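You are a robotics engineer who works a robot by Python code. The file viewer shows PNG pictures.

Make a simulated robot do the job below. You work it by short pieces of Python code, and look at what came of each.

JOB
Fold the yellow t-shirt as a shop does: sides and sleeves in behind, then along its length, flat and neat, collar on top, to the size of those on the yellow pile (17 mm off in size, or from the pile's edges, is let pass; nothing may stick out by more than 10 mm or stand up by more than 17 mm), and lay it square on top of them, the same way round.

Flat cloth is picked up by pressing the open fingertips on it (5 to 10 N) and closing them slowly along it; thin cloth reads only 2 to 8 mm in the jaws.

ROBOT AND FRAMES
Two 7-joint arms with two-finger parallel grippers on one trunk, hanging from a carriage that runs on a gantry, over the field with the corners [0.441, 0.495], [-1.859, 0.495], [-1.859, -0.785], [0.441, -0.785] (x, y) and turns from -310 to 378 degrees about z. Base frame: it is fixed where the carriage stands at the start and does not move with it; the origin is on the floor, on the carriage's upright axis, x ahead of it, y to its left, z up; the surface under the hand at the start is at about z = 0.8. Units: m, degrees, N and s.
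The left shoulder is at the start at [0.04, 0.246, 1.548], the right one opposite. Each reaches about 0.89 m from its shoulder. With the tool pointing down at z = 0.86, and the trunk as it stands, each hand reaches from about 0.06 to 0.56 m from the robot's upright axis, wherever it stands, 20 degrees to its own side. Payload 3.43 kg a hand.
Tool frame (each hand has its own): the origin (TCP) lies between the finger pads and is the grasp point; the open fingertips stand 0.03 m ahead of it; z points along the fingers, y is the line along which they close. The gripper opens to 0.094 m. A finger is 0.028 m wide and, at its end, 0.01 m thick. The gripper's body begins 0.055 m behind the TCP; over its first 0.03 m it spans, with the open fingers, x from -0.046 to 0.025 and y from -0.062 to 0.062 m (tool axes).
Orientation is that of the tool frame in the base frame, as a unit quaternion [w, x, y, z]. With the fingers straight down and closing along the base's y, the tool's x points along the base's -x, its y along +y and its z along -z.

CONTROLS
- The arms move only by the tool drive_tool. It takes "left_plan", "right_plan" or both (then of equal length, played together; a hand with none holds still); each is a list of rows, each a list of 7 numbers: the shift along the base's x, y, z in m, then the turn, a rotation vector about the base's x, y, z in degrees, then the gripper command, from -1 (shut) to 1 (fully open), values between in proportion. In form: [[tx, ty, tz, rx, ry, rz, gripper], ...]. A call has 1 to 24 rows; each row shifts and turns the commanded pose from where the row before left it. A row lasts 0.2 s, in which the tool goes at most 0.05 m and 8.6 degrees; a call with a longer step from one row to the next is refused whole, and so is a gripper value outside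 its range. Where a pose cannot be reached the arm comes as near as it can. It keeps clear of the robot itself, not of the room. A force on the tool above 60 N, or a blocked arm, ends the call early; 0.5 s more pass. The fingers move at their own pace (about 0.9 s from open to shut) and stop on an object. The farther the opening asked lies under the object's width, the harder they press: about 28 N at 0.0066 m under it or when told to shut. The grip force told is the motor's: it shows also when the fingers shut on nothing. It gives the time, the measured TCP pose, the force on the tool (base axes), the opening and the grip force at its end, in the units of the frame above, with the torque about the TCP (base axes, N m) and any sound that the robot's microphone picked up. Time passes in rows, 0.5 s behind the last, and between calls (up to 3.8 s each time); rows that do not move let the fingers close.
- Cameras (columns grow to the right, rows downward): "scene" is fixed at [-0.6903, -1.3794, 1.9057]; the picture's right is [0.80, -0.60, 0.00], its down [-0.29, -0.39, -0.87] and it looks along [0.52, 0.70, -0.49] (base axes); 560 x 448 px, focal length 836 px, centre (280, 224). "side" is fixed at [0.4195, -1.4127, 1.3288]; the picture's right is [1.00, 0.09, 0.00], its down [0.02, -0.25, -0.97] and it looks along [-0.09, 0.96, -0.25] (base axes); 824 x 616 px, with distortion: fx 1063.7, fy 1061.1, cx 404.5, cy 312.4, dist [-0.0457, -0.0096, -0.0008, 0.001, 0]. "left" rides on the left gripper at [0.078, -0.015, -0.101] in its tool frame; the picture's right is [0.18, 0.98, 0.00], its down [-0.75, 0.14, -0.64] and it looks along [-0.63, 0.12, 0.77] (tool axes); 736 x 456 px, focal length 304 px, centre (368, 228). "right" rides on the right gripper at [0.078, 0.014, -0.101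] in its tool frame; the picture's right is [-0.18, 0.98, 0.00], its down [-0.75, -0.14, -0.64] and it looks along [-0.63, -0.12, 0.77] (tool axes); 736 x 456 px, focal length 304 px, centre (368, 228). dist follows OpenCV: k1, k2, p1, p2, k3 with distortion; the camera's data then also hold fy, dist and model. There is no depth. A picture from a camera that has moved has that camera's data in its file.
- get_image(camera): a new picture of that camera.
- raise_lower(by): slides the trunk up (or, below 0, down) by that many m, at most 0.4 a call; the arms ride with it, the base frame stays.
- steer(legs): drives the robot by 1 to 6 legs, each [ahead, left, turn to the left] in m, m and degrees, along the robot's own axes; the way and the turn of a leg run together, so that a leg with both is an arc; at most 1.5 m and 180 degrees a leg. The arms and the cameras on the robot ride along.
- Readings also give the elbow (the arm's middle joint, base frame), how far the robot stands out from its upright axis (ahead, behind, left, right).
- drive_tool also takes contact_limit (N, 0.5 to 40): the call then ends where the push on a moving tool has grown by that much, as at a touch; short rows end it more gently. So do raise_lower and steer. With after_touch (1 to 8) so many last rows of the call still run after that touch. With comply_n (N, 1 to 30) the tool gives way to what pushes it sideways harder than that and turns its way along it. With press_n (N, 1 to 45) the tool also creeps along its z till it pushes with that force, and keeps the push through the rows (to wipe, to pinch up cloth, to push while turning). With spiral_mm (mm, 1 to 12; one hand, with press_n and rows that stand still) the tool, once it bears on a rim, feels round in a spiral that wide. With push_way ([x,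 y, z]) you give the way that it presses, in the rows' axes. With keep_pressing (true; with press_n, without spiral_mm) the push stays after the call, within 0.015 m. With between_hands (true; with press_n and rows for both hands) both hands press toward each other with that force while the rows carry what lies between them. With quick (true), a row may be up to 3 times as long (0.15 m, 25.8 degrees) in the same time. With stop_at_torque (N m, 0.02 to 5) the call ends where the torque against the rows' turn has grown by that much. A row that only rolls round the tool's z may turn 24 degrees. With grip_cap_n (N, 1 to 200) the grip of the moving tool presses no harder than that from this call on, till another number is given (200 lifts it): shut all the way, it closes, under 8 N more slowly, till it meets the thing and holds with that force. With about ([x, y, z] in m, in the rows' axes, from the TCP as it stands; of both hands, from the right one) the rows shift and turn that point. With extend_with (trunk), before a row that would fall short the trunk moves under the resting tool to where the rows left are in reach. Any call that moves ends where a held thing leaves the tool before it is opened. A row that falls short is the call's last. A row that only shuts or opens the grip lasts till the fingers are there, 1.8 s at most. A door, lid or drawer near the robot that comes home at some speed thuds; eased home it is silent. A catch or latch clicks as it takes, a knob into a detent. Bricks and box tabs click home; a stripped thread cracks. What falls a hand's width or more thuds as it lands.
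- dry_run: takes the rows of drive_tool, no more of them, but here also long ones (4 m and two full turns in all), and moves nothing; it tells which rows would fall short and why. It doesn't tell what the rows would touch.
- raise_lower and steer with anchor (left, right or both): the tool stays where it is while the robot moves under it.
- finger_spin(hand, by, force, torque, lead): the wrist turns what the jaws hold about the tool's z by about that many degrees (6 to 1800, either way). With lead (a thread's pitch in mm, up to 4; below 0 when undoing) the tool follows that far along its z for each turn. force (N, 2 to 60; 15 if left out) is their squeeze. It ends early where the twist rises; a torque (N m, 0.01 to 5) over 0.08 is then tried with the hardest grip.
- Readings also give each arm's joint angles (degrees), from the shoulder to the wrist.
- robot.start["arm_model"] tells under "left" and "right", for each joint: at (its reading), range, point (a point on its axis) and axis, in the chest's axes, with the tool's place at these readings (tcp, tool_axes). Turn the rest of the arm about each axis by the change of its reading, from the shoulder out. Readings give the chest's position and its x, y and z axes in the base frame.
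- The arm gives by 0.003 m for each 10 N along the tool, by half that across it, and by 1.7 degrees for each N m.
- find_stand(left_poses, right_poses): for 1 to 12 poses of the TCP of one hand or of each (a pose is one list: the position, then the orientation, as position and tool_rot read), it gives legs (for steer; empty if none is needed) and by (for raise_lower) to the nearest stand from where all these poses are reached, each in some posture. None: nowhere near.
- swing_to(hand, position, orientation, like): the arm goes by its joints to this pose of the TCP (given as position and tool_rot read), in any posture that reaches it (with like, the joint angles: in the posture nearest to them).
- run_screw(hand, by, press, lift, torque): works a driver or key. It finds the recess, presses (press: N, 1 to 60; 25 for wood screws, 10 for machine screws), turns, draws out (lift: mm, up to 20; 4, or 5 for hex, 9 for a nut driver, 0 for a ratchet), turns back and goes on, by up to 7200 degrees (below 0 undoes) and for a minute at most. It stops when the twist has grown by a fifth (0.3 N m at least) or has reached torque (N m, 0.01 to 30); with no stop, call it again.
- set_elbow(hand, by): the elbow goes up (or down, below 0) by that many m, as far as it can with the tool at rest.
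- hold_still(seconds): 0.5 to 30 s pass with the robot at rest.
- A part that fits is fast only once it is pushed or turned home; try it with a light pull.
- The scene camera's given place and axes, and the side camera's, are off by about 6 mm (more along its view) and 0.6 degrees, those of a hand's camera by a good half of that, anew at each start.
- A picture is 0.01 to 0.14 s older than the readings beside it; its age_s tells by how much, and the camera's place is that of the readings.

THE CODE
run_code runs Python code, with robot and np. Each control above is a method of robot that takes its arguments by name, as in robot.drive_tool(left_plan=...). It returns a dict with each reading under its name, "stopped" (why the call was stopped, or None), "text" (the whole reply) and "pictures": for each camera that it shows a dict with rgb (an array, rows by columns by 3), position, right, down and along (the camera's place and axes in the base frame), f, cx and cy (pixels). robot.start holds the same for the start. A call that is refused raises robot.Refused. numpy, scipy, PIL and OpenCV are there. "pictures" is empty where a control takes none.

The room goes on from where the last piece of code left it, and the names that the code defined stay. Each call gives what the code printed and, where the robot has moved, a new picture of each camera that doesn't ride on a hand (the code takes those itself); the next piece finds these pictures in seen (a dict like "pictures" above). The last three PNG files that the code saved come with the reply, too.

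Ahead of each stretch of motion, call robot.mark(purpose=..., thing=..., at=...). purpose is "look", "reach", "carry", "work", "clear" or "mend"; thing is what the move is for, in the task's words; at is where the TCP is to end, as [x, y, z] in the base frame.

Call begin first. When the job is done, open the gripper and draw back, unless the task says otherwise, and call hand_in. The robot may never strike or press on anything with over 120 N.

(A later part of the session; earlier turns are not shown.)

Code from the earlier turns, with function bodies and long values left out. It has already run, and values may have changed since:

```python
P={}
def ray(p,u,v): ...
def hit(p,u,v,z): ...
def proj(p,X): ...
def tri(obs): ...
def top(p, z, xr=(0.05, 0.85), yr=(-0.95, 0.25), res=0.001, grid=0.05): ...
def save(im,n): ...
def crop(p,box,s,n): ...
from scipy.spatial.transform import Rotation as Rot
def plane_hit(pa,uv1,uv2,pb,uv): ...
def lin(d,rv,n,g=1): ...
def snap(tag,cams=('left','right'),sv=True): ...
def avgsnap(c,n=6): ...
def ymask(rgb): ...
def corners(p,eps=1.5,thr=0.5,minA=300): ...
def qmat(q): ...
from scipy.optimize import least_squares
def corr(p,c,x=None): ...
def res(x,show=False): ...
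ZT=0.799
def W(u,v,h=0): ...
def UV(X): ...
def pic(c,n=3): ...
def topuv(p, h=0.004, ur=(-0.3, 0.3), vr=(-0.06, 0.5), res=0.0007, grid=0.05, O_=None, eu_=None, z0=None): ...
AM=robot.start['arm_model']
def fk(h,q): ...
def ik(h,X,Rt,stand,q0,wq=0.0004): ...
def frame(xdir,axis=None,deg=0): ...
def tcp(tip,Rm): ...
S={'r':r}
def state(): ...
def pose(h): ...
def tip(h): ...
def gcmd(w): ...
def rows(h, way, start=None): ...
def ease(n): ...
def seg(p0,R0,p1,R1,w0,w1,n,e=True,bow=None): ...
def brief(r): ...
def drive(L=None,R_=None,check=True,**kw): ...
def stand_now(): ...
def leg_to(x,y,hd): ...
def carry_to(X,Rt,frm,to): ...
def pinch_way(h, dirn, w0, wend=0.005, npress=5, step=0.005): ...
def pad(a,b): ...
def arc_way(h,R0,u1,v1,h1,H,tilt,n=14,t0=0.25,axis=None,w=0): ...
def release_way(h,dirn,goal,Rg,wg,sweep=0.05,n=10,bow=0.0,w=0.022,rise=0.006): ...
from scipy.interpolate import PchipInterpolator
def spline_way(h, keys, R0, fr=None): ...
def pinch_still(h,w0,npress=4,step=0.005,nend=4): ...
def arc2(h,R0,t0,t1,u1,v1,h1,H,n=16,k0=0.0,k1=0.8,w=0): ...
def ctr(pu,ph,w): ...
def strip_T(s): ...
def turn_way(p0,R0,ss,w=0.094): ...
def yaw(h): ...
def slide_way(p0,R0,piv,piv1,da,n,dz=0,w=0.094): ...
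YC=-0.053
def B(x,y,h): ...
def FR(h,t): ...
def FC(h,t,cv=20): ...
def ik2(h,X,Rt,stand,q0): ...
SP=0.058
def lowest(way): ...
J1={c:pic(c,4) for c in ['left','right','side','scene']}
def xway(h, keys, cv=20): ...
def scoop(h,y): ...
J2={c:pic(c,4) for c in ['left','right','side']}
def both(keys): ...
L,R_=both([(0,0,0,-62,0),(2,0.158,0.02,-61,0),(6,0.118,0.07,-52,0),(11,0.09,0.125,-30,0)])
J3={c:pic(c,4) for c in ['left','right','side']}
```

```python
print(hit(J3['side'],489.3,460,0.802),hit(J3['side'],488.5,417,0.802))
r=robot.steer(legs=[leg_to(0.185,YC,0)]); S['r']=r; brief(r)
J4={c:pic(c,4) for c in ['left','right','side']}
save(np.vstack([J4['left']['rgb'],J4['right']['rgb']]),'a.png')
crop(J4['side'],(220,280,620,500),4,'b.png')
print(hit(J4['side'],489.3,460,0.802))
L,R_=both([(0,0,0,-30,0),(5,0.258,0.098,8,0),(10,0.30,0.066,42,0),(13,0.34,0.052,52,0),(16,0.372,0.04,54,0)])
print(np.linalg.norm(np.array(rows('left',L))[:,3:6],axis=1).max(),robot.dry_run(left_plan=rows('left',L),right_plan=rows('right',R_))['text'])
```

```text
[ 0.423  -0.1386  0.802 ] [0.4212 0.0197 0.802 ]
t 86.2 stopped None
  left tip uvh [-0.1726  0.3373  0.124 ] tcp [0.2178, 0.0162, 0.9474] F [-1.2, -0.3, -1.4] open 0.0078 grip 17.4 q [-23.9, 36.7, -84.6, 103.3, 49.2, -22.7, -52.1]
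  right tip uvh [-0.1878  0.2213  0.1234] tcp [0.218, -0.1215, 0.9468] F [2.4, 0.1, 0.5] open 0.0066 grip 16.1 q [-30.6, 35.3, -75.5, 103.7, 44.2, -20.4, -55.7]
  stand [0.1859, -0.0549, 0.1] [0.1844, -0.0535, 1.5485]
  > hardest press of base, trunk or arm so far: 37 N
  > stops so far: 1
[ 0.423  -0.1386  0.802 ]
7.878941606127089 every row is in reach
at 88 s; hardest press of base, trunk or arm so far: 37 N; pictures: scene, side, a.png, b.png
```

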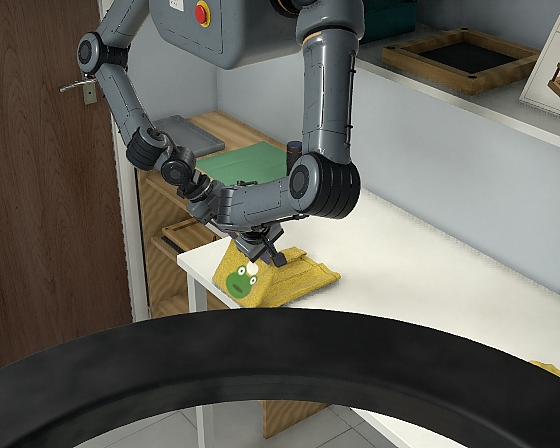

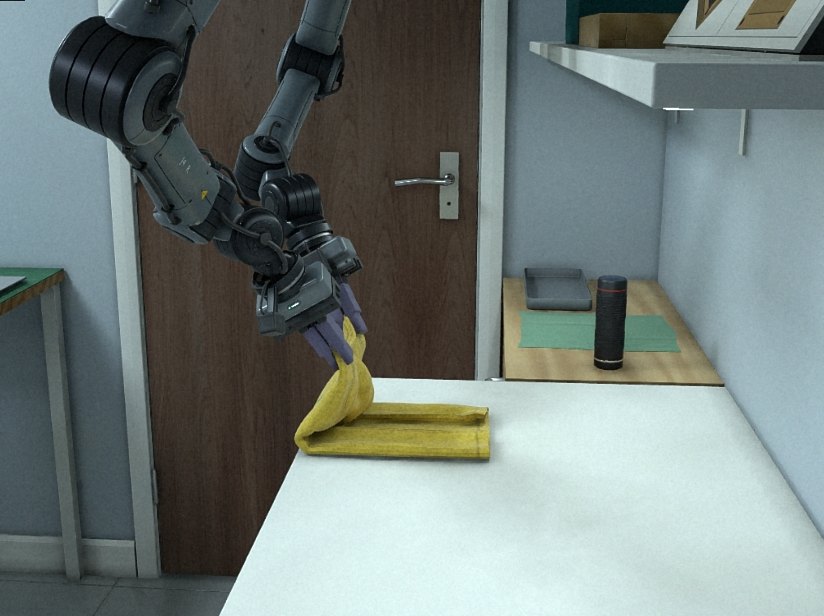

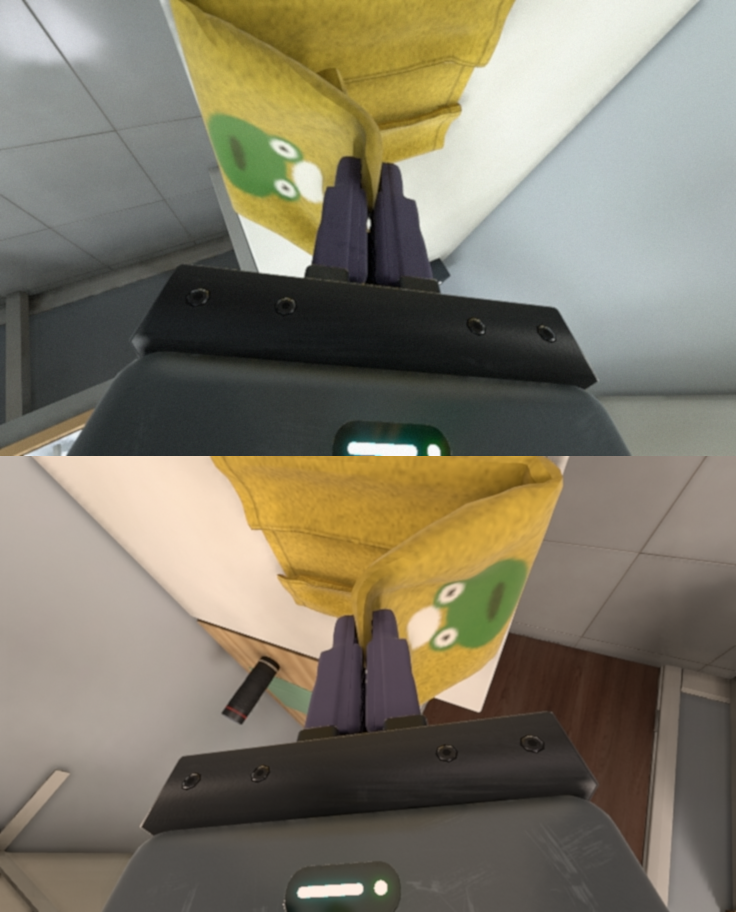

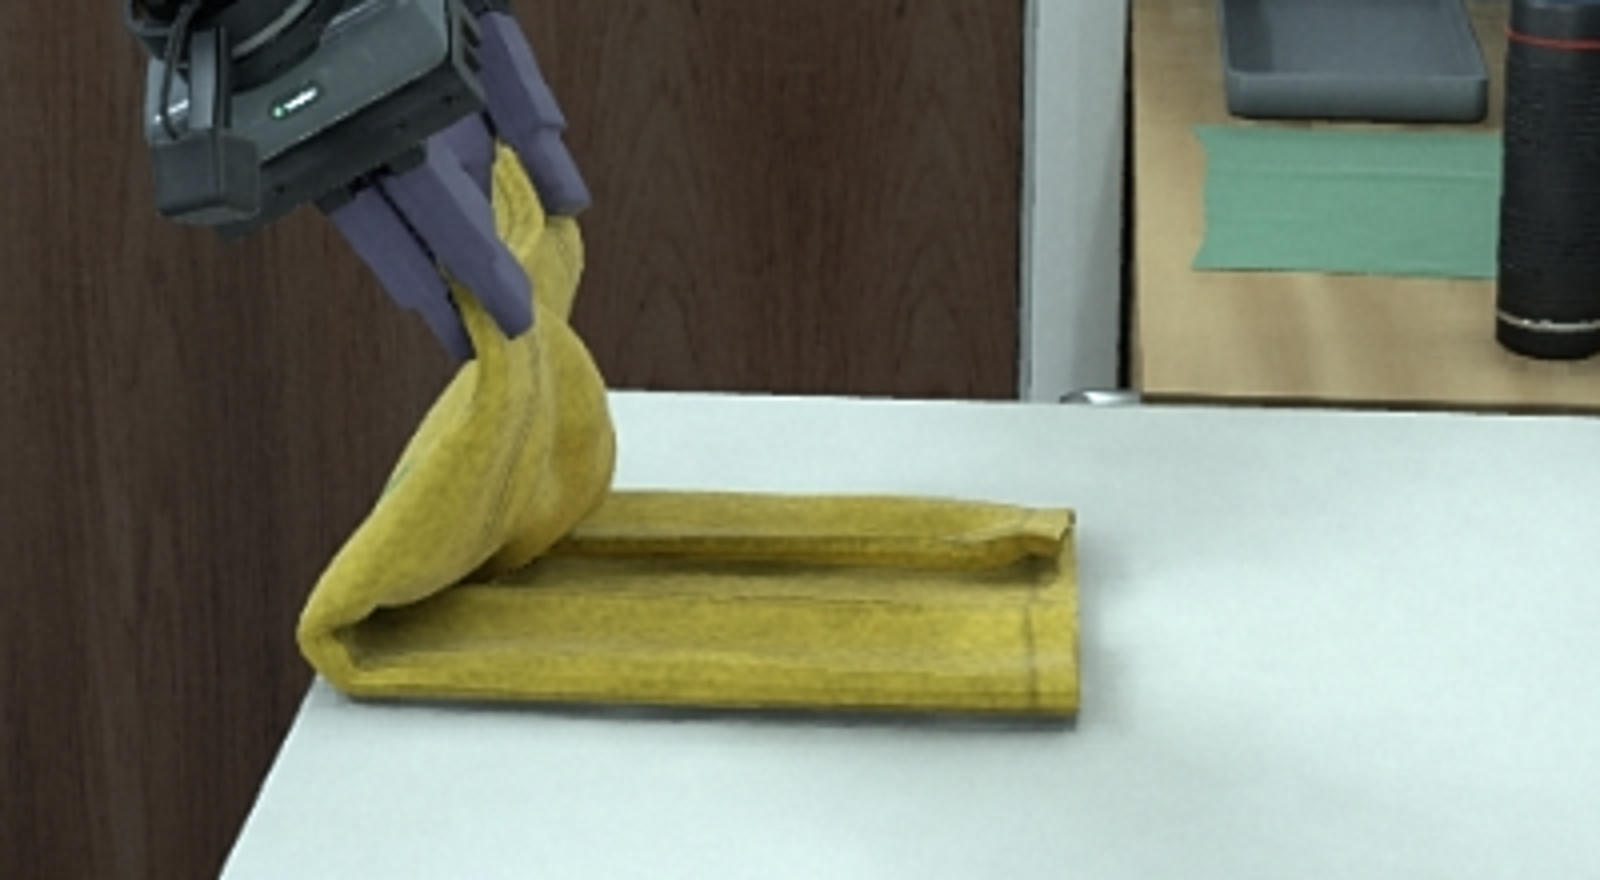

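```python
L,R_=both([(0,0,0,-30,0),(4,0.268,0.120,-2,0),(8,0.312,0.096,26,0),(12,0.350,0.062,48,0),(15,0.372,0.040,55,0)])
print(lowest(L))
drive(L,R_)
J5={c:pic(c,4) for c in ['left','right','side','scene']}
save(np.vstack([J5['left']['rgb'],J5['right']['rgb']]),'a.png')
crop(J5['side'],(270,340,570,490),5,'b.png')
save(np.hstack([top(J5[c],0.82,(0.14,0.5),(-0.2,0.1),0.0006) for c in ['left','right','scene']]),'c.png')
```

```text
[0.115 0.116 0.115 0.115 0.111 0.104 0.096 0.087 0.079 0.069 0.06  0.051 0.044 0.036 0.029]
t 93.8 stopped None
  left tip uvh [-0.0344  0.3179  0.0405] tcp [0.3944, 0.015, 0.8558] F [0.9, -1.3, -0.4] open 0.0075 grip 16.4 q [38.7, -7.5, -140.5, 19.0, -47.8, 63.7, 53.8]
  right tip uvh [-0.0499  0.2032  0.0408] tcp [0.3942, -0.1212, 0.8561] F [-0.7, 3.6, -1.8] open 0.0066 grip 15.5 q [38.6, -7.7, -140.8, 18.8, -47.8, 63.8, 53.8]
  stand [0.1864, -0.0549, 0.1] [0.1848, -0.0536, 1.5486]
  > left joints allow a turn about the tool's z of: [240.0, -120.0]
  > right joints allow a turn about the tool's z of: [120.0, -240.0]
  > hardest press of base, trunk or arm so far: 37 N
  > stops so far: 1
at 96 s; hardest press of base, trunk or arm so far: 37 N; pictures: scene, side, a.png, b.png, c.png
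```

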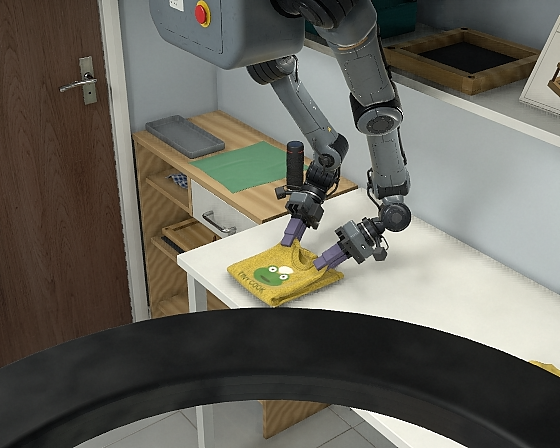

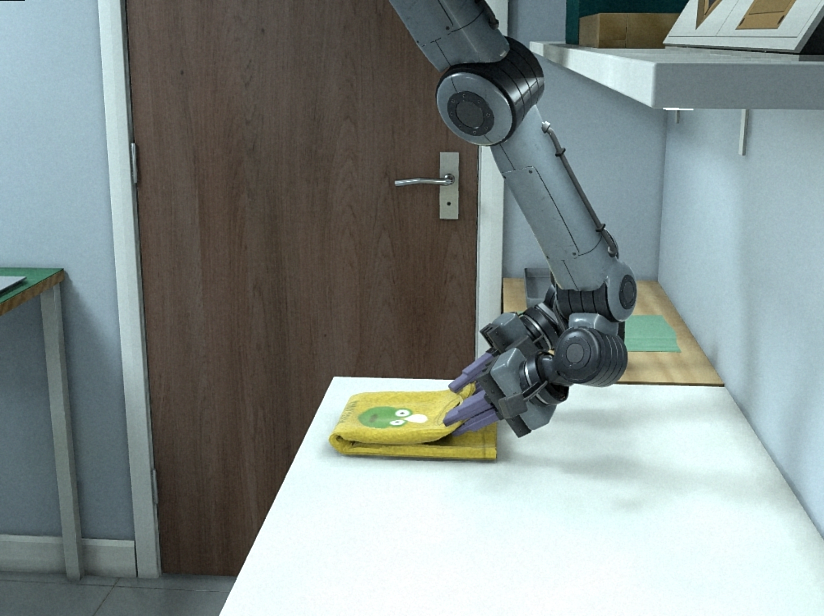

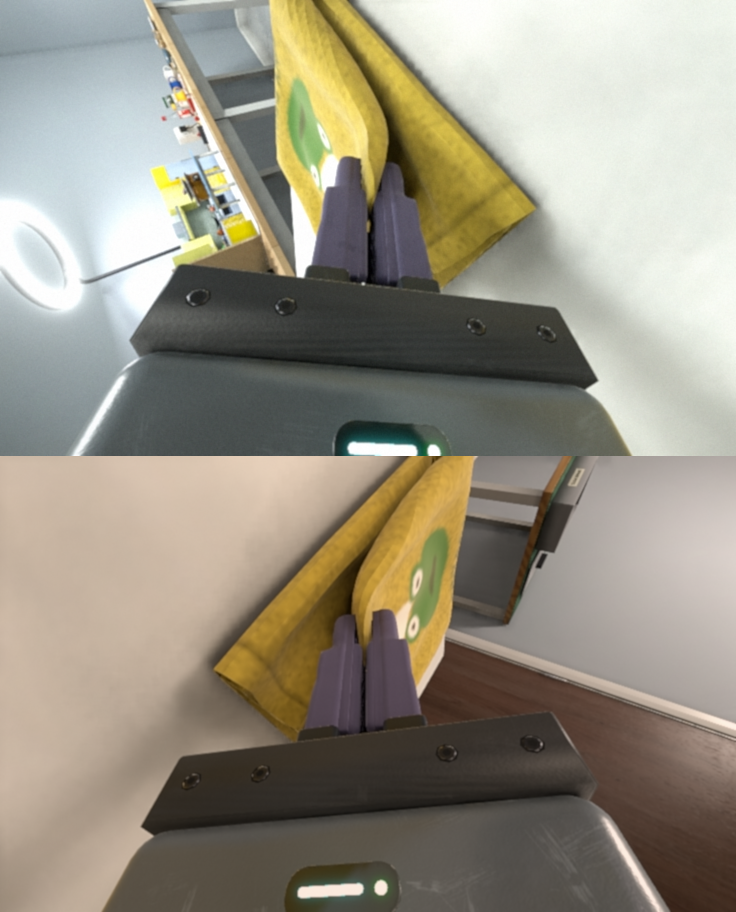

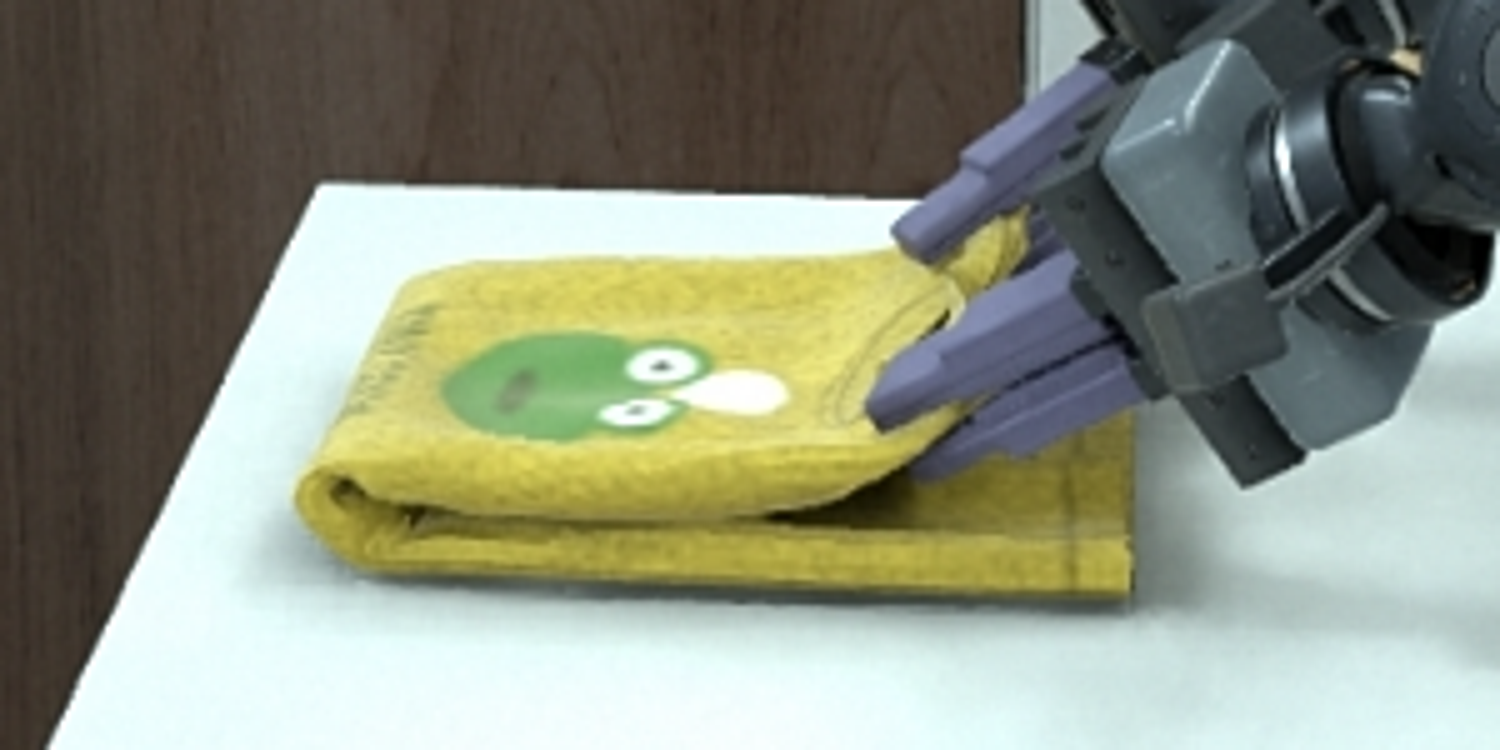

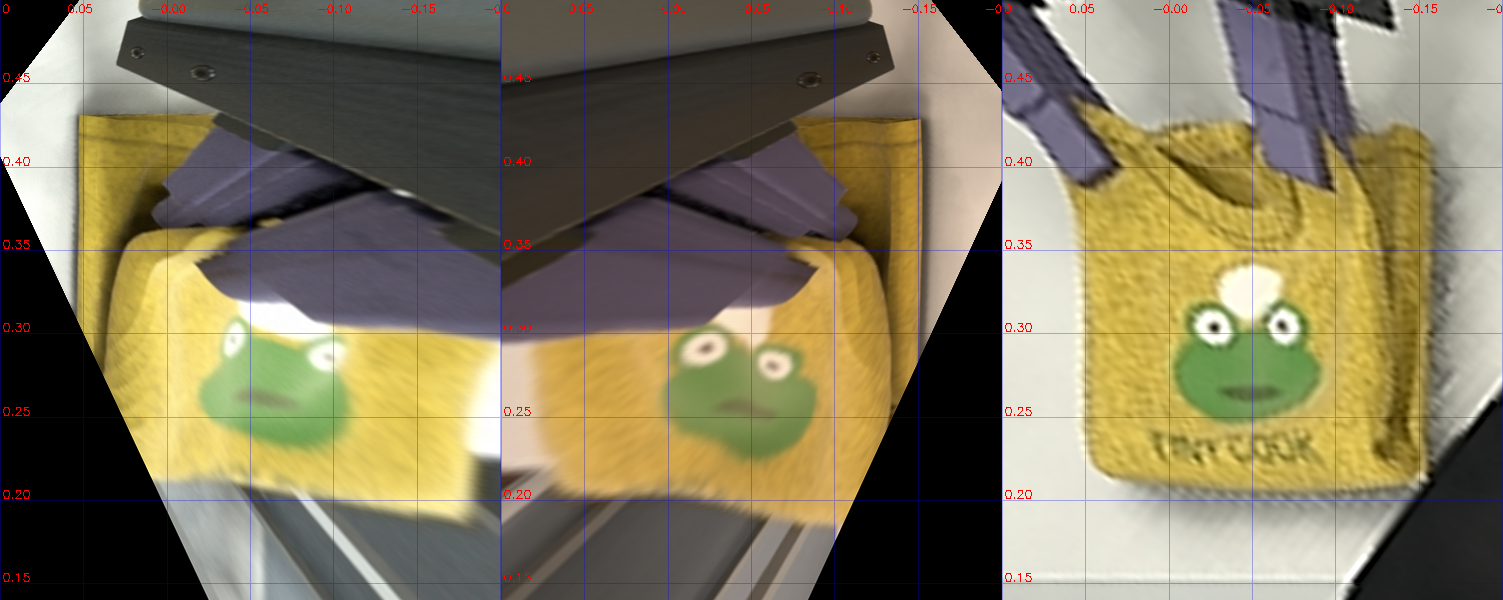

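```python
print(hit(J5['side'],496.3,460,0.802),hit(J5['side'],329,440,0.818))
L,R_=both([(0,0,0,55,0),(3,0.355,0.08,50,0),(7,0.322,0.125,40,0)])
drive(L,R_)
r=robot.steer(legs=[[0.042,0,0]]); S['r']=r; brief(r)
J6={c:pic(c,4) for c in ['side']}
crop(J6['side'],(270,320,570,490),5,'b.png')
print(tip('left'),tip('right'))
```

```text
[ 0.4319 -0.1379  0.802 ] [ 0.215  -0.1253  0.818 ]
t 101.6 stopped stopped in row 3 (left hand): the arm was blocked; the commanded pose is now the measured one
  left tip uvh [-0.043   0.3181  0.051 ] tcp [0.3857, 0.0141, 0.8666] F [-0.2, -1.7, -1.0] open 0.0075 grip 16.6 q [39.8, -4.4, -126.9, 23.3, -60.7, 51.7, 42.5]
  right tip uvh [-0.0624  0.2014  0.0515] tcp [0.3816, -0.1248, 0.8672] F [0.4, 2.6, -0.7] open 0.0066 grip 15.9 q [39.6, -2.8, -122.9, 25.3, -62.6, 47.6, 41.2]
  stand [0.1852, -0.0544, -0.1] [0.1839, -0.0541, 1.5487]
  > left joints allow a turn about the tool's z of: [250.0, -130.0]
  > right joints allow a turn about the tool's z of: [130.0, -250.0]
  > the right forearm leant on something, up to 54 N
  > hardest press of base, trunk or arm so far: 39 N
  > stops so far: 2
  > stopped in row 3 (left hand): the arm was blocked; the commanded pose is now the measured one
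t 103.3 stopped stopped in leg 1: the robot was blocked (the scanner: something stands in an arm's way); the commanded pose is now the measured one
  left tip uvh [-0.0418  0.3204  0.0509] tcp [0.3865, 0.0165, 0.8665] F [0.0, -2.1, -1.2] open 0.0075 grip 17.1 q [39.8, -4.4, -127.0, 23.3, -60.6, 51.8, 42.5]
  right tip uvh [-0.0636  0.205   0.0517] tcp [0.38, -0.1213, 0.8674] F [0.2, 1.4, -1.3] open 0.0066 grip 15.8 q [39.6, -2.5, -121.6, 26.1, -63.2, 46.1, 40.9]
  stand [0.1851, -0.0543, -0.1] [0.184, -0.0531, 1.5484]
  > the right forearm leant on something, up to 23 N
  > hardest press of base, trunk or arm so far: 39 N
  > stops so far: 3
  > stopped in leg 1: the robot was blocked (the scanner: something stands in an arm's way); the commanded pose is now the measured one
[0.3637 0.0062 0.8499] [ 0.3573 -0.111   0.8507]
at 104 s; hardest press of base, trunk or arm so far: 39 N; pictures: scene, side, b.png
```

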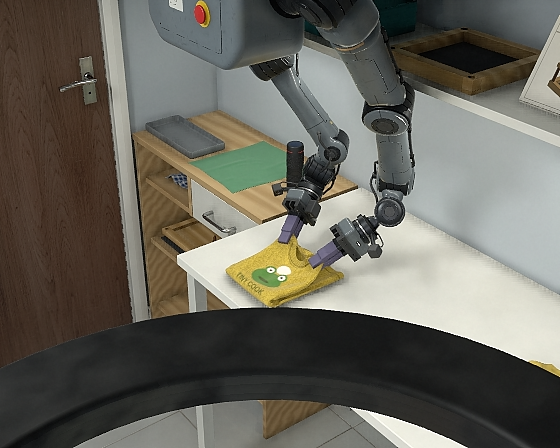

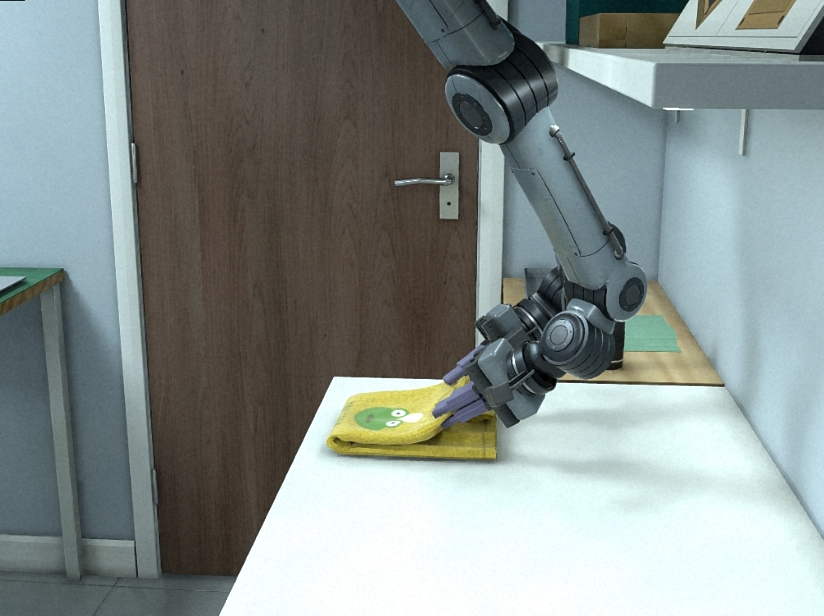

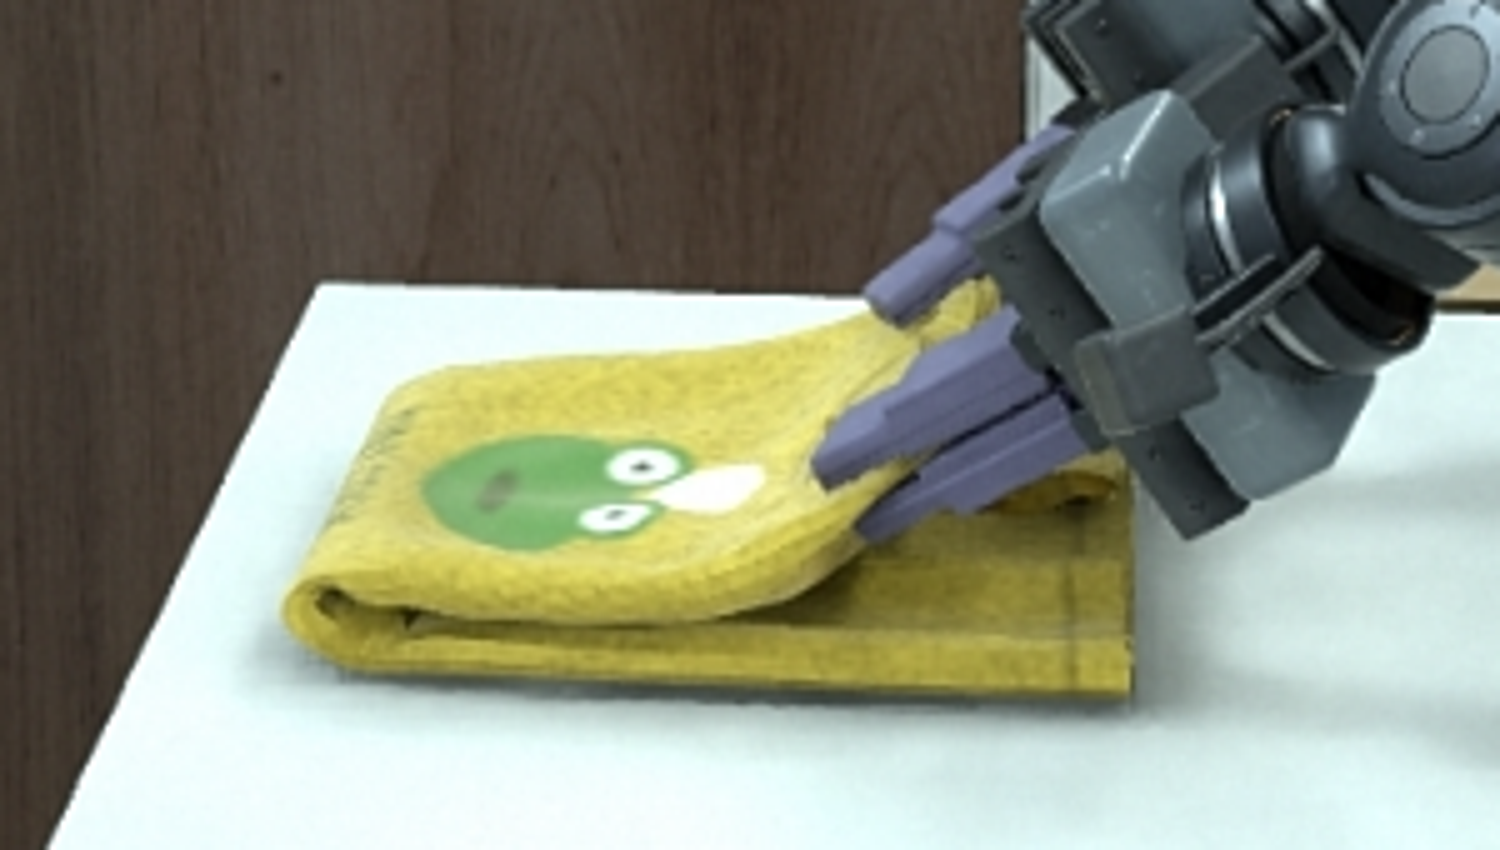

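```python
print(r['text'])
sd=pic('side',3); sc=pic('scene',3)
print('shelf near top',plane_hit(corr(P['scene'],'scene'),(258,21),(560,136),sd,(655,63)))
# front face of the shelf from the side camera: the edges run along y, so x and z follow from two points at one x, z
def along_y(p,a,b,ya):
    o,d=ray(p,*a); return o+d*(ya-o[1])/d[1]
for ya in (-0.56,-0.52,-0.48): print(ya,along_y(sd,(655,63),None,ya),along_y(sd,(653,108),None,ya))
def links(h,q=None,stand=None):
    q=np.array(state()[h+'_joint angles']) if q is None else q
    _,_,pts=fk(h,q); 
    if stand is None: x,y,hd=stand_now(); c=np.array(state()['chest position'])
    else: c=np.array([stand[0],stand[1],1.548+stand[3]]); hd=stand[2]
    return Rot.from_euler('z',hd,degrees=True).apply(pts)+c
for h in ['left','right']: print(h,links(h))
crop(sd,(400,0,700,200),5,'a.png')
save(np.hstack([P['scene']['rgb'][:150,250:],sc['rgb'][:150,250:]]),'b.png')
```

```text
t: 103.3
left_position: [0.3865, 0.0165, 0.8665]
left_tool_rot: [-0.207, 0.563, 0.679, -0.425]
left_contact_force: [0.0, -2.1, -1.2]
left_wrist_torque: [0.15, 0.38, -0.05]
left_opening: 0.0075
left_gripper_force: 17.1
left_joint angles: [39.8, -4.4, -127.0, 23.3, -60.6, 51.8, 42.5]
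left_elbow: [0.425, 0.142, 1.278]
right_position: [0.38, -0.1213, 0.8674]
right_tool_rot: [-0.207, -0.561, 0.681, 0.423]
right_contact_force: [0.2, 1.4, -1.3]
right_wrist_torque: [0.01, 0.26, 0.52]
right_opening: 0.0066
right_gripper_force: 15.8
right_joint angles: [39.6, -2.5, -121.6, 26.1, -63.2, 46.1, 40.9]
right_elbow: [0.427, -0.259, 1.278]
the right forearm leant on something, up to 23 N
trunk travel left (down, up): [-0.781, 0.0]
robot x, y, heading: [0.1851, -0.0543, -0.1]
stands out: [0.44, 0.09, 0.31, 0.31]
chest position: [0.184, -0.0531, 1.5484]
chest axes: [[1.0, -0.0005, -0.0014], [0.0005, 1.0, 0.0008], [0.0014, -0.0008, 1.0]]
hardest press of base, trunk or arm so far: 39 N
stops so far: 3
stopped in leg 1: the robot was blocked (the scanner: something stands in an arm's way); the commanded pose is now the measured one
shelf near top [ 0.5033 -0.8294  1.314 ]
-0.56 [ 0.5427 -0.56    1.3074] [ 0.5429 -0.56    1.2732]
-0.52 [ 0.5485 -0.52    1.3064] [ 0.5488 -0.52    1.2706]
-0.48 [ 0.5544 -0.48    1.3054] [ 0.5546 -0.48    1.2681]
left [[0.2241 0.1201 1.5484]
 [0.2241 0.1931 1.5484]
 [0.289  0.1852 1.4706]
 [0.4247 0.1421 1.2783]
 [0.5566 0.0548 1.0415]
 [0.5317 0.0809 0.9723]
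 [0.4901 0.062  0.9417]]
right [[ 0.2239 -0.2263  1.5484]
 [ 0.2239 -0.2993  1.5484]
 [ 0.2886 -0.2949  1.4702]
 [ 0.4263 -0.2581  1.2781]
 [ 0.5558 -0.1645  1.0424]
 [ 0.5245 -0.1864  0.9742]
 [ 0.483  -0.1676  0.9434]]
at 109 s; hardest press of base, trunk or arm so far: 39 N; pictures: a.png, b.png
```

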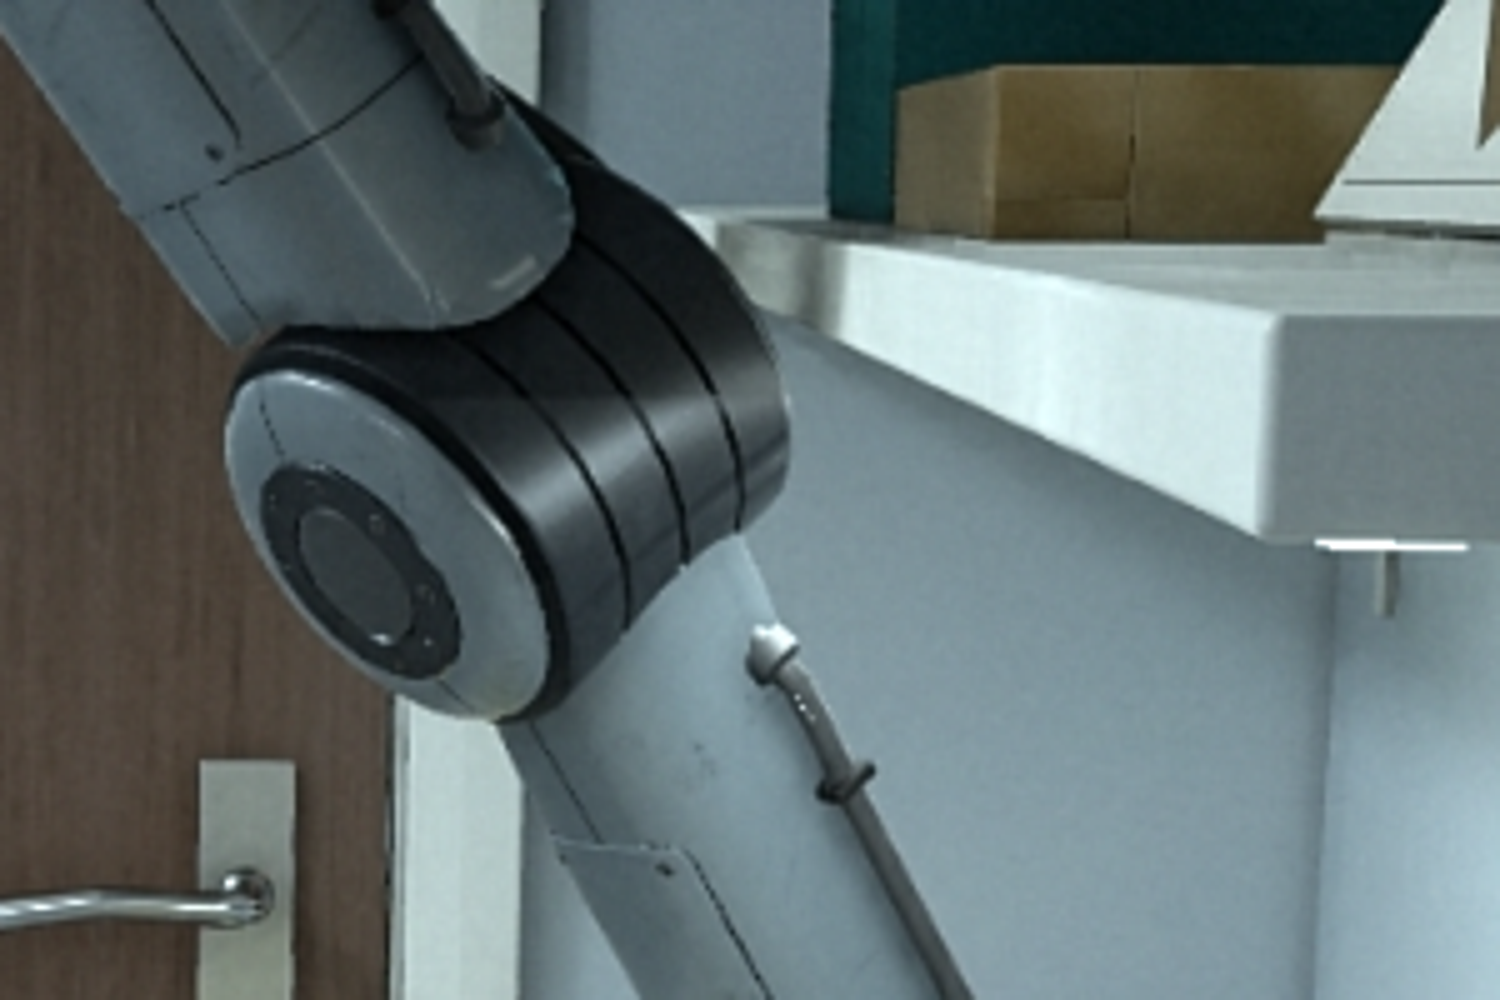

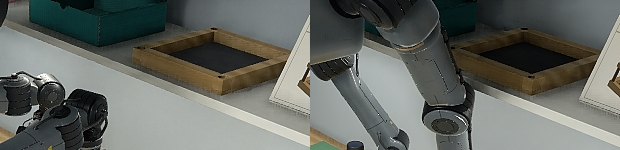

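```python
def swivel_family(h,X,Rt,stand,q0,j3s):
    Rz=Rot.from_euler('z',stand[2],degrees=True).as_matrix(); c=np.array([stand[0],stand[1],1.548+stand[3]])
    Xl=Rz.T@(X-c); Rl=Rz.T@Rt; q=np.array(q0,float); out=[]
    for j3 in j3s:
        def f(z):
            qq=np.r_[z[:2],j3,z[2:]]; p,Rm,_=fk(h,qq); return np.r_[(p-Xl)*10,Rot.from_matrix(Rm@Rl.T).as_rotvec()]
        s=least_squares(f,np.r_[q[:2],q[3:]]); q=np.r_[s.x[:2],j3,s.x[2:]]
        out.append((q.copy(),s.cost,links(h,q,stand)[3]))
    return out
q0=r['left_joint angles']
def show(name,X,Rt,stand,j3s=(-127,-110,-95,-80,-65,-50,-35,-20,-5)):
    print(name)
    for q,c,E in swivel_family('left',X,Rt,stand,q0,j3s): print('   ',q.round(0),round(c,5),E.round(3))
show('now',*pose('left'),(0.184,YC,0,0))
for xc in (0.184,0.15):
  for x,hh,t in [(0.34,0.09,35),(0.364,0.125,30),(0.398,0.04,40)]:
    Rm=FC('left',t); show((xc,x,hh,t),tcp(B(x,YC+SP,hh),Rm),Rm,(xc,YC,0,0),(-110,-90,-70,-50,-30,-10))
```

```text
now
    [  39.   -6. -127.   21.  -62.   52.   40.] 0.0 [0.42  0.136 1.276]
    [  37.   -3. -110.   20.  -71.   37.   31.] 0.0011 [0.42  0.147 1.274]
    [ 35.  -2. -95.  17. -76.  23.  23.] 0.0027 [0.416 0.148 1.271]
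    [ 33.  -2. -80.  13. -79.   8.  17.] 0.00402 [0.414 0.148 1.269]
    [ 32.  -3. -65.  10. -81.  -6.  10.] 0.00479 [0.414 0.148 1.269]
    [ 31.  -3. -50.   6. -80. -20.   4.] 0.00484 [0.416 0.15  1.27 ]
    [ 31.  -4. -35.   2. -78. -35.  -3.] 0.00402 [0.42  0.152 1.273]
    [ 32.  -4. -20.  -3. -72. -49. -13.] 0.00227 [0.425 0.157 1.276]
    [ 32.  -4.  -5.  -8. -61. -62. -26.] 0.00027 [0.43  0.166 1.279]
(0.184, 0.34, 0.09, 35)
    [  45.   25. -110.   82.  -48.    5.   57.] 0.0 [0.441 0.308 1.313]
    [ 33.  26. -90.  79. -61.  -4.  47.] 0.0 [0.396 0.315 1.281]
    [ 21.  24. -70.  76. -72. -15.  39.] 0.0 [0.351 0.307 1.253]
    [ 11.  19. -50.  72. -81. -29.  31.] 0.0 [0.307 0.283 1.231]
    [  3.  11. -30.  69. -91. -45.  25.] 0.0 [0.271 0.244 1.215]
    [  -1.    1.  -10.   64. -100.  -63.   20.] 0.0 [0.248 0.193 1.209]
(0.184, 0.364, 0.125, 30)
    [  49.   29. -110.   91.  -47.   -0.   61.] 0.0 [0.454 0.329 1.337]
    [ 36.  30. -90.  89. -60.  -8.  52.] 0.0 [0.407 0.338 1.3  ]
    [ 24.  29. -70.  86. -72. -18.  45.] 0.0 [0.358 0.33  1.267]
    [ 12.  23. -50.  83. -83. -30.  38.] 0.0 [0.311 0.303 1.238]
    [  3.  13. -30.  80. -95. -45.  33.] 0.0 [0.269 0.257 1.217]
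    [  -1.    1.  -10.   75. -109.  -63.   31.] 0.0 [0.247 0.193 1.209]
(0.184, 0.398, 0.04, 40)
    [  42.    9. -110.   46.  -55.   24.   44.] 0.0 [0.445 0.218 1.29 ]
    [ 36.   8. -90.  38. -68.  10.  29.] 0.0 [0.422 0.209 1.272]
    [ 31.   6. -70.  31. -75.  -6.  18.] 0.0 [0.406 0.198 1.261]
    [ 26.   4. -50.  26. -78. -24.   9.] 0.0 [0.394 0.191 1.253]
    [ 22.   2. -30.  26. -78. -42.   0.] 0.0 [0.377 0.188 1.244]
    [ 17.  -1. -10.  29. -76. -62.  -8.] 0.0 [0.353 0.181 1.233]
(0.15, 0.34, 0.09, 35)
    [  47.   23. -110.   77.  -49.    9.   56.] 0.0 [0.42  0.296 1.319]
    [ 36.  24. -90.  73. -63.  -1.  46.] 0.0 [0.379 0.302 1.287]
    [ 25.  22. -70.  70. -73. -13.  37.] 0.0 [0.338 0.293 1.258]
    [ 16.  17. -50.  66. -83. -27.  30.] 0.0 [0.3   0.271 1.235]
    [  9.  10. -30.  62. -91. -44.  23.] 0.0 [0.268 0.235 1.219]
    [  5.   1. -10.  58. -99. -63.  18.] 0.0 [0.248 0.191 1.213]
(0.15, 0.364, 0.125, 30)
    [  52.   27. -110.   87.  -49.    4.   60.] 0.0 [0.432 0.318 1.345]
    [ 39.  28. -90.  84. -62.  -4.  51.] 0.0 [0.389 0.326 1.306]
    [ 27.  26. -70.  81. -74. -15.  43.] 0.0 [0.345 0.317 1.272]
    [ 17.  21. -50.  78. -84. -28.  37.] 0.0 [0.302 0.292 1.242]
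    [  8.  12. -30.  74. -95. -44.  31.] 0.0 [0.266 0.249 1.221]
    [   4.    1.  -10.   68. -108.  -63.   29.] 0.0 [0.246 0.192 1.212]
(0.15, 0.398, 0.04, 40)
    [  42.    1. -110.   29.  -61.   30.   36.] 0.0 [0.411 0.172 1.29 ]
    [ 38.  -3. -90.  15. -72.  15.  18.] 0.0002 [0.398 0.144 1.284]
    [ 36.  -3. -70.  10. -74.  -3.   8.] 0.00063 [0.397 0.146 1.282]
    [ 35.  -4. -50.   6. -74. -21.  -2.] 0.00061 [0.399 0.148 1.283]
    [ 34.  -4. -30.   1. -69. -39. -14.] 0.00012 [0.403 0.153 1.285]
    [ 26.  -2. -10.  14. -68. -60. -18.] 0.0 [0.366 0.173 1.257]
at 109 s; hardest press of base, trunk or arm so far: 39 N; pictures: none, as the robot has not moved
```

```python
def simq(h,q0,way,stand,sub=2,kn=0.0):
    Rz=Rot.from_euler('z',stand[2],degrees=True).as_matrix(); c=np.array([stand[0],stand[1],1.548+stand[3]])
    rg=np.array(AM[h]['range']); lo,hi=rg[:,0],rg[:,1]; q=np.clip(np.array(q0,float),lo+.1,hi-.1); out=[]
    for X,Rt,_ in way:
        Xl=Rz.T@(X-c); Rl=Rz.T@Rt; qp=q.copy()
        def f(q):
            p,Rm,_=fk(h,q); return np.r_[(p-Xl)*10,Rot.from_matrix(Rm@Rl.T).as_rotvec(),(q-qp)*2e-4,(q-(lo+hi)/2)/(hi-lo)*kn]
        s=least_squares(f,q,bounds=(lo,hi)); q=s.x
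        out.append((q.copy(),np.linalg.norm(fk(h,q)[0]-Xl),links(h,q,stand)[3]))
    return out
def prt(o,step=1):
    for q,e,E in o[::step]+[o[-1]]: print('   ',q.round(0),round(e,4),E.round(3))
fw=xway('left',[(0,0.232,YC+SP,0.124,-30,0),(4,0.268,YC+SP,0.120,-2,0),(8,0.312,YC+SP,0.096,26,0),(12,0.350,YC+SP,0.062,48,0),(15,0.372,YC+SP,0.040,55,0)])
o=simq('left',[-23.9,36.7,-84.6,103.3,49.2,-22.7,-52.1],fw,(0.1845,YC,0,0)); print('forward'); prt(o,2)
bk=xway('left',[(0,0.372,YC+SP,0.04,55,0),(3,0.355,YC+SP,0.08,50,0),(7,0.322,YC+SP,0.125,40,0)])
o=simq('left',[38.7,-7.5,-140.5,19.0,-47.8,63.7,53.8],bk,(0.1845,YC,0,0)); print('back'); prt(o)
for xc in (0.14,0.12):
    x0=0.3637-(0.184-xc)
    w=xway('left',[(0,x0,YC+SP,0.051,54,0),(4,x0+0.005,YC+SP,0.095,38,0),(8,0.364,YC+SP,0.125,25,0),(12,0.387,YC+SP,0.08,28,0),(15,0.397,YC+SP,0.038,32,0),(19,0.43,YC+SP,0.075,30,0)])
    print(xc); prt(simq('left',q0,w,(xc,YC,0,0)))
```

```text
forward
    [-22.  39. -82. 108.  42. -32. -48.] 0.0 [0.123 0.381 1.283]
    [-18.  41. -73. 113.  13. -46. -27.] 0.0 [0.151 0.395 1.284]
    [-14.  37. -56. 110. -33. -50.   5.] 0.0 [0.173 0.377 1.266]
    [ -4.  29. -49.  97. -65. -42.  26.] 0.0 [0.226 0.335 1.239]
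    [  6.  21. -48.  78. -79. -33.  30.] 0.0 [0.281 0.293 1.228]
    [ 18.  12. -52.  51. -84. -23.  25.] 0.0 [0.347 0.242 1.234]
    [ 35.  -2. -97.  19. -76.  24.  24.] 0.0001 [0.417 0.15  1.271]
    [  38.   -8. -142.   18.  -46.   65.   55.] 0.0 [0.412 0.127 1.272]
    [  38.   -8. -142.   18.  -46.   65.   55.] 0.0 [0.412 0.127 1.272]
back
    [  44.    0. -129.   35.  -52.   50.   52.] 0.0 [0.444 0.169 1.289]
    [  46.    7. -123.   48.  -52.   40.   54.] 0.0 [0.457 0.206 1.3  ]
    [  47.   12. -120.   58.  -52.   33.   56.] 0.0 [0.463 0.235 1.309]
    [  48.   16. -118.   67.  -50.   27.   59.] 0.0 [0.464 0.259 1.316]
    [  49.   19. -116.   74.  -49.   21.   61.] 0.0 [0.464 0.28  1.323]
    [  50.   23. -116.   82.  -48.   16.   63.] 0.0 [0.462 0.298 1.328]
    [  50.   25. -116.   88.  -46.   10.   65.] 0.0 [0.46  0.313 1.334]
    [  50.   25. -116.   88.  -46.   10.   65.] 0.0 [0.46  0.313 1.334]
0.14
    [  44.    8. -115.   47.  -58.   34.   48.] 0.0 [0.405 0.211 1.293]
    [  45.   14. -112.   59.  -56.   25.   52.] 0.0 [0.409 0.248 1.302]
    [  46.   19. -110.   68.  -54.   18.   54.] 0.0 [0.41  0.273 1.31 ]
    [  47.   22. -109.   75.  -52.   12.   56.] 0.0 [0.41  0.292 1.317]
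    [  48.   25. -109.   81.  -50.    7.   57.] 0.0 [0.41  0.308 1.325]
    [  49.   27. -108.   86.  -49.    2.   58.] 0.0 [0.412 0.32  1.333]
    [  50.   28. -108.   89.  -48.   -1.   58.] 0.0 [0.414 0.327 1.34 ]
    [  51.   28. -108.   89.  -48.   -2.   58.] 0.0 [0.416 0.329 1.343]
    [  51.   28. -108.   87.  -48.   -0.   57.] 0.0 [0.418 0.324 1.342]
    [  50.   26. -108.   83.  -48.    2.   56.] 0.0 [0.419 0.314 1.338]
    [  50.   24. -109.   78.  -48.    5.   54.] 0.0 [0.419 0.301 1.332]
    [  49.   21. -109.   72.  -48.    8.   52.] 0.0 [0.419 0.288 1.325]
    [  48.   18. -110.   65.  -48.   12.   51.] 0.0 [0.419 0.269 1.318]
    [  47.   14. -112.   56.  -48.   17.   48.] 0.0 [0.416 0.245 1.309]
    [  46.   11. -113.   51.  -48.   20.   47.] 0.0 [0.415 0.23  1.305]
    [  47.   11. -113.   50.  -49.   21.   47.] 0.0 [0.417 0.228 1.306]
    [  47.   11. -113.   51.  -49.   21.   47.] 0.0 [0.421 0.229 1.31 ]
    [  49.   12. -112.   53.  -50.   20.   48.] 0.0 [0.426 0.236 1.317]
    [  51.   15. -111.   59.  -51.   18.   49.] 0.0 [0.433 0.251 1.329]
    [  51.   15. -111.   59.  -51.   18.   49.] 0.0 [0.433 0.251 1.329]
0.12
    [  44.    8. -115.   47.  -58.   34.   48.] 0.0 [0.385 0.211 1.293]
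    [  45.   14. -112.   59.  -56.   25.   52.] 0.0 [0.389 0.248 1.302]
    [  46.   19. -110.   68.  -54.   18.   54.] 0.0 [0.39  0.273 1.31 ]
    [  47.   22. -109.   75.  -52.   12.   56.] 0.0 [0.39  0.292 1.317]
    [  48.   24. -109.   81.  -50.    7.   57.] 0.0 [0.391 0.307 1.326]
    [  50.   26. -108.   85.  -49.    3.   58.] 0.0 [0.395 0.317 1.335]
    [  51.   27. -108.   87.  -49.    1.   58.] 0.0 [0.399 0.322 1.343]
    [  52.   27. -107.   86.  -49.    1.   57.] 0.0 [0.402 0.322 1.347]
    [  52.   26. -107.   84.  -49.    2.   56.] 0.0 [0.404 0.316 1.346]
    [  52.   24. -108.   79.  -49.    4.   55.] 0.0 [0.405 0.306 1.341]
    [  51.   22. -108.   74.  -49.    7.   53.] 0.0 [0.406 0.292 1.335]
    [  50.   19. -109.   68.  -49.   10.   51.] 0.0 [0.406 0.278 1.328]
    [  49.   16. -110.   61.  -49.   15.   49.] 0.0 [0.405 0.257 1.32 ]
    [  48.   11. -113.   51.  -49.   20.   47.] 0.0 [0.402 0.231 1.311]
    [  47.    8. -114.   45.  -49.   24.   46.] 0.0 [0.399 0.213 1.307]
    [  47.    8. -115.   44.  -49.   25.   46.] 0.0 [0.401 0.21  1.308]
    [  48.    8. -114.   44.  -50.   25.   46.] 0.0 [0.405 0.211 1.312]
    [  50.    9. -113.   47.  -51.   24.   46.] 0.0 [0.411 0.219 1.32 ]
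    [  52.   12. -112.   53.  -51.   21.   48.] 0.0 [0.419 0.236 1.331]
    [  52.   12. -112.   53.  -51.   21.   48.] 0.0 [0.419 0.236 1.331]
at 109 s; hardest press of base, trunk or arm so far: 39 N; pictures: none, as the robot has not moved
```

```python
class Stop(Exception): pass
def ok(r):
    S['r']=r; brief(r); print('  elbows',r['left_elbow'],r['right_elbow'])
    if r['stopped']: raise Stop(r['stopped'])
    return r
def elbow_check(L,R_,lim=0.413):
    x,y,hd=stand_now(); stn=(x,y,hd,state()['chest position'][2]-1.548); m=[]
    for h,w in (('left',L),('right',R_)):
        if w is None: continue
        o=simq(h,state()[h+'_joint angles'],w,stn); mx=max(E[0] for q,e,E in o); j2=min(q[1] for q,e,E in o)
        print('  sim',h,'elbow x max',round(mx,3),'j2 min',round(j2,1),'err',round(max(e for q,e,E in o),4),'end',o[-1][0].round(0)); m.append(mx)
    if max(m)>lim: raise Stop('elbow too near the shelf')
def go(L=None,R_=None,lim=0.413,**kw):
    elbow_check(L,R_,lim); a={}
    if L is not None: a['left_plan']=rows('left',L)
    if R_ is not None: a['right_plan']=rows('right',R_)
    t=robot.dry_run(**a)['text']
    if 'short' in t: raise Stop(t)
    return ok(robot.drive_tool(**a,**kw))
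robot.mark(purpose="mend",thing="elbows clear of the shelf",at=list(map(float,tcp(B(0.335,YC+SP,0.11),FC('left',30)))))
ok(robot.steer(legs=[[-0.047,0,0]]))
L,R_=both([(0,0,0,54,0),(4,0.322,0.088,40,0),(7,0.335,0.112,30,0)])
go(L,R_)
ok(robot.set_elbow(hand='left',by=-0.05)); ok(robot.set_elbow(hand='right',by=-0.05))
J6={c:pic(c,4) for c in ['side']}
crop(J6['side'],(270,320,570,490),5,'b.png')
print(tip('left'),tip('right'))
```

```text
t 109.9 stopped None
  left tip uvh [-0.0861  0.3249  0.051 ] tcp [0.342, 0.0152, 0.8667] F [0.4, -0.7, -1.5] open 0.0075 grip 16.4 q [39.8, -4.4, -127.0, 23.3, -60.6, 51.8, 42.5]
  right tip uvh [-0.1075  0.2091  0.0518] tcp [0.3359, -0.123, 0.8676] F [0.1, 3.2, -1.6] open 0.0066 grip 16.2 q [39.6, -2.4, -121.6, 26.0, -63.1, 46.2, 40.9]
  stand [0.1382, -0.0559, -0.1] [0.1383, -0.0537, 1.5484]
  > the right forearm leant on something, up to 10 N
  > hardest press of base, trunk or arm so far: 39 N
  > stops so far: 3
  elbows [0.379, 0.142, 1.278] [0.381, -0.259, 1.278]
  sim left elbow x max 0.407 j2 min 6.0 err 0.0 end [  48.   27. -108.   86.  -49.    2.   57.]
  sim right elbow x max 0.401 j2 min 6.6 err 0.0 end [  46.   27. -105.   85.  -51.    0.   56.]
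t 112.8 stopped None
  left tip uvh [-0.0702  0.3231  0.1128] tcp [0.3494, 0.0155, 0.9361] F [-1.2, 0.9, -1.1] open 0.0075 grip 16.6 q [37.2, 28.6, -90.3, 83.7, -60.2, -5.6, 49.7]
  right tip uvh [-0.0851  0.2075  0.1122] tcp [0.3499, -0.1216, 0.9356] F [-0.4, 1.3, -1.6] open 0.0063 grip 15.3 q [39.1, 28.0, -93.2, 83.5, -58.9, -4.3, 50.7]
  stand [0.138, -0.0559, -0.1] [0.1382, -0.0537, 1.5481]
  > left joints allow a turn about the tool's z of: [250.0, -130.0]
  > right joints allow a turn about the tool's z of: [130.0, -250.0]
  > hardest press of base, trunk or arm so far: 39 N
  > stops so far: 3
  elbows [0.367, 0.327, 1.299] [0.375, -0.431, 1.304]
t 114.3 stopped None
  left tip uvh [-0.0704  0.3229  0.1128] tcp [0.3493, 0.0153, 0.9361] F [-1.8, 0.1, -0.1] open 0.0075 grip 16.4 q [19.2, 24.4, -59.8, 79.1, -77.0, -22.4, 37.9]
  right tip uvh [-0.0849  0.2076  0.1122] tcp [0.3501, -0.1215, 0.9356] F [-1.0, 1.3, -0.5] open 0.0063 grip 15.8 q [39.1, 28.0, -93.2, 83.4, -58.9, -4.2, 50.6]
  stand [0.138, -0.0558, -0.1] [0.1382, -0.0536, 1.5485]
  > hardest press of base, trunk or arm so far: 39 N
  > stops so far: 3
  elbows [0.299, 0.308, 1.252] [0.375, -0.431, 1.304]
t 115.5 stopped None
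  left tip uvh [-0.0706  0.3232  0.1128] tcp [0.349, 0.0156, 0.9361] F [-2.0, -0.1, 0.1] open 0.0075 grip 15.6 q [19.3, 24.4, -59.9, 79.2, -76.9, -22.4, 37.9]
  right tip uvh [-0.0859  0.2077  0.1124] tcp [0.3491, -0.1215, 0.9357] F [-0.2, 2.1, -1.2] open 0.0063 grip 15.6 q [22.8, 25.4, -66.1, 79.6, -74.1, -18.7, 39.9]
  stand [0.138, -0.0558, -0.1] [0.138, -0.0536, 1.5486]
  > hardest press of base, trunk or arm so far: 39 N
  > stops so far: 3
  elbows [0.299, 0.308, 1.252] [0.313, -0.42, 1.26]
[0.3348 0.0052 0.9118] [ 0.3348 -0.1113  0.9114]
at 116 s; hardest press of base, trunk or arm so far: 39 N; pictures: scene, side, b.png
```

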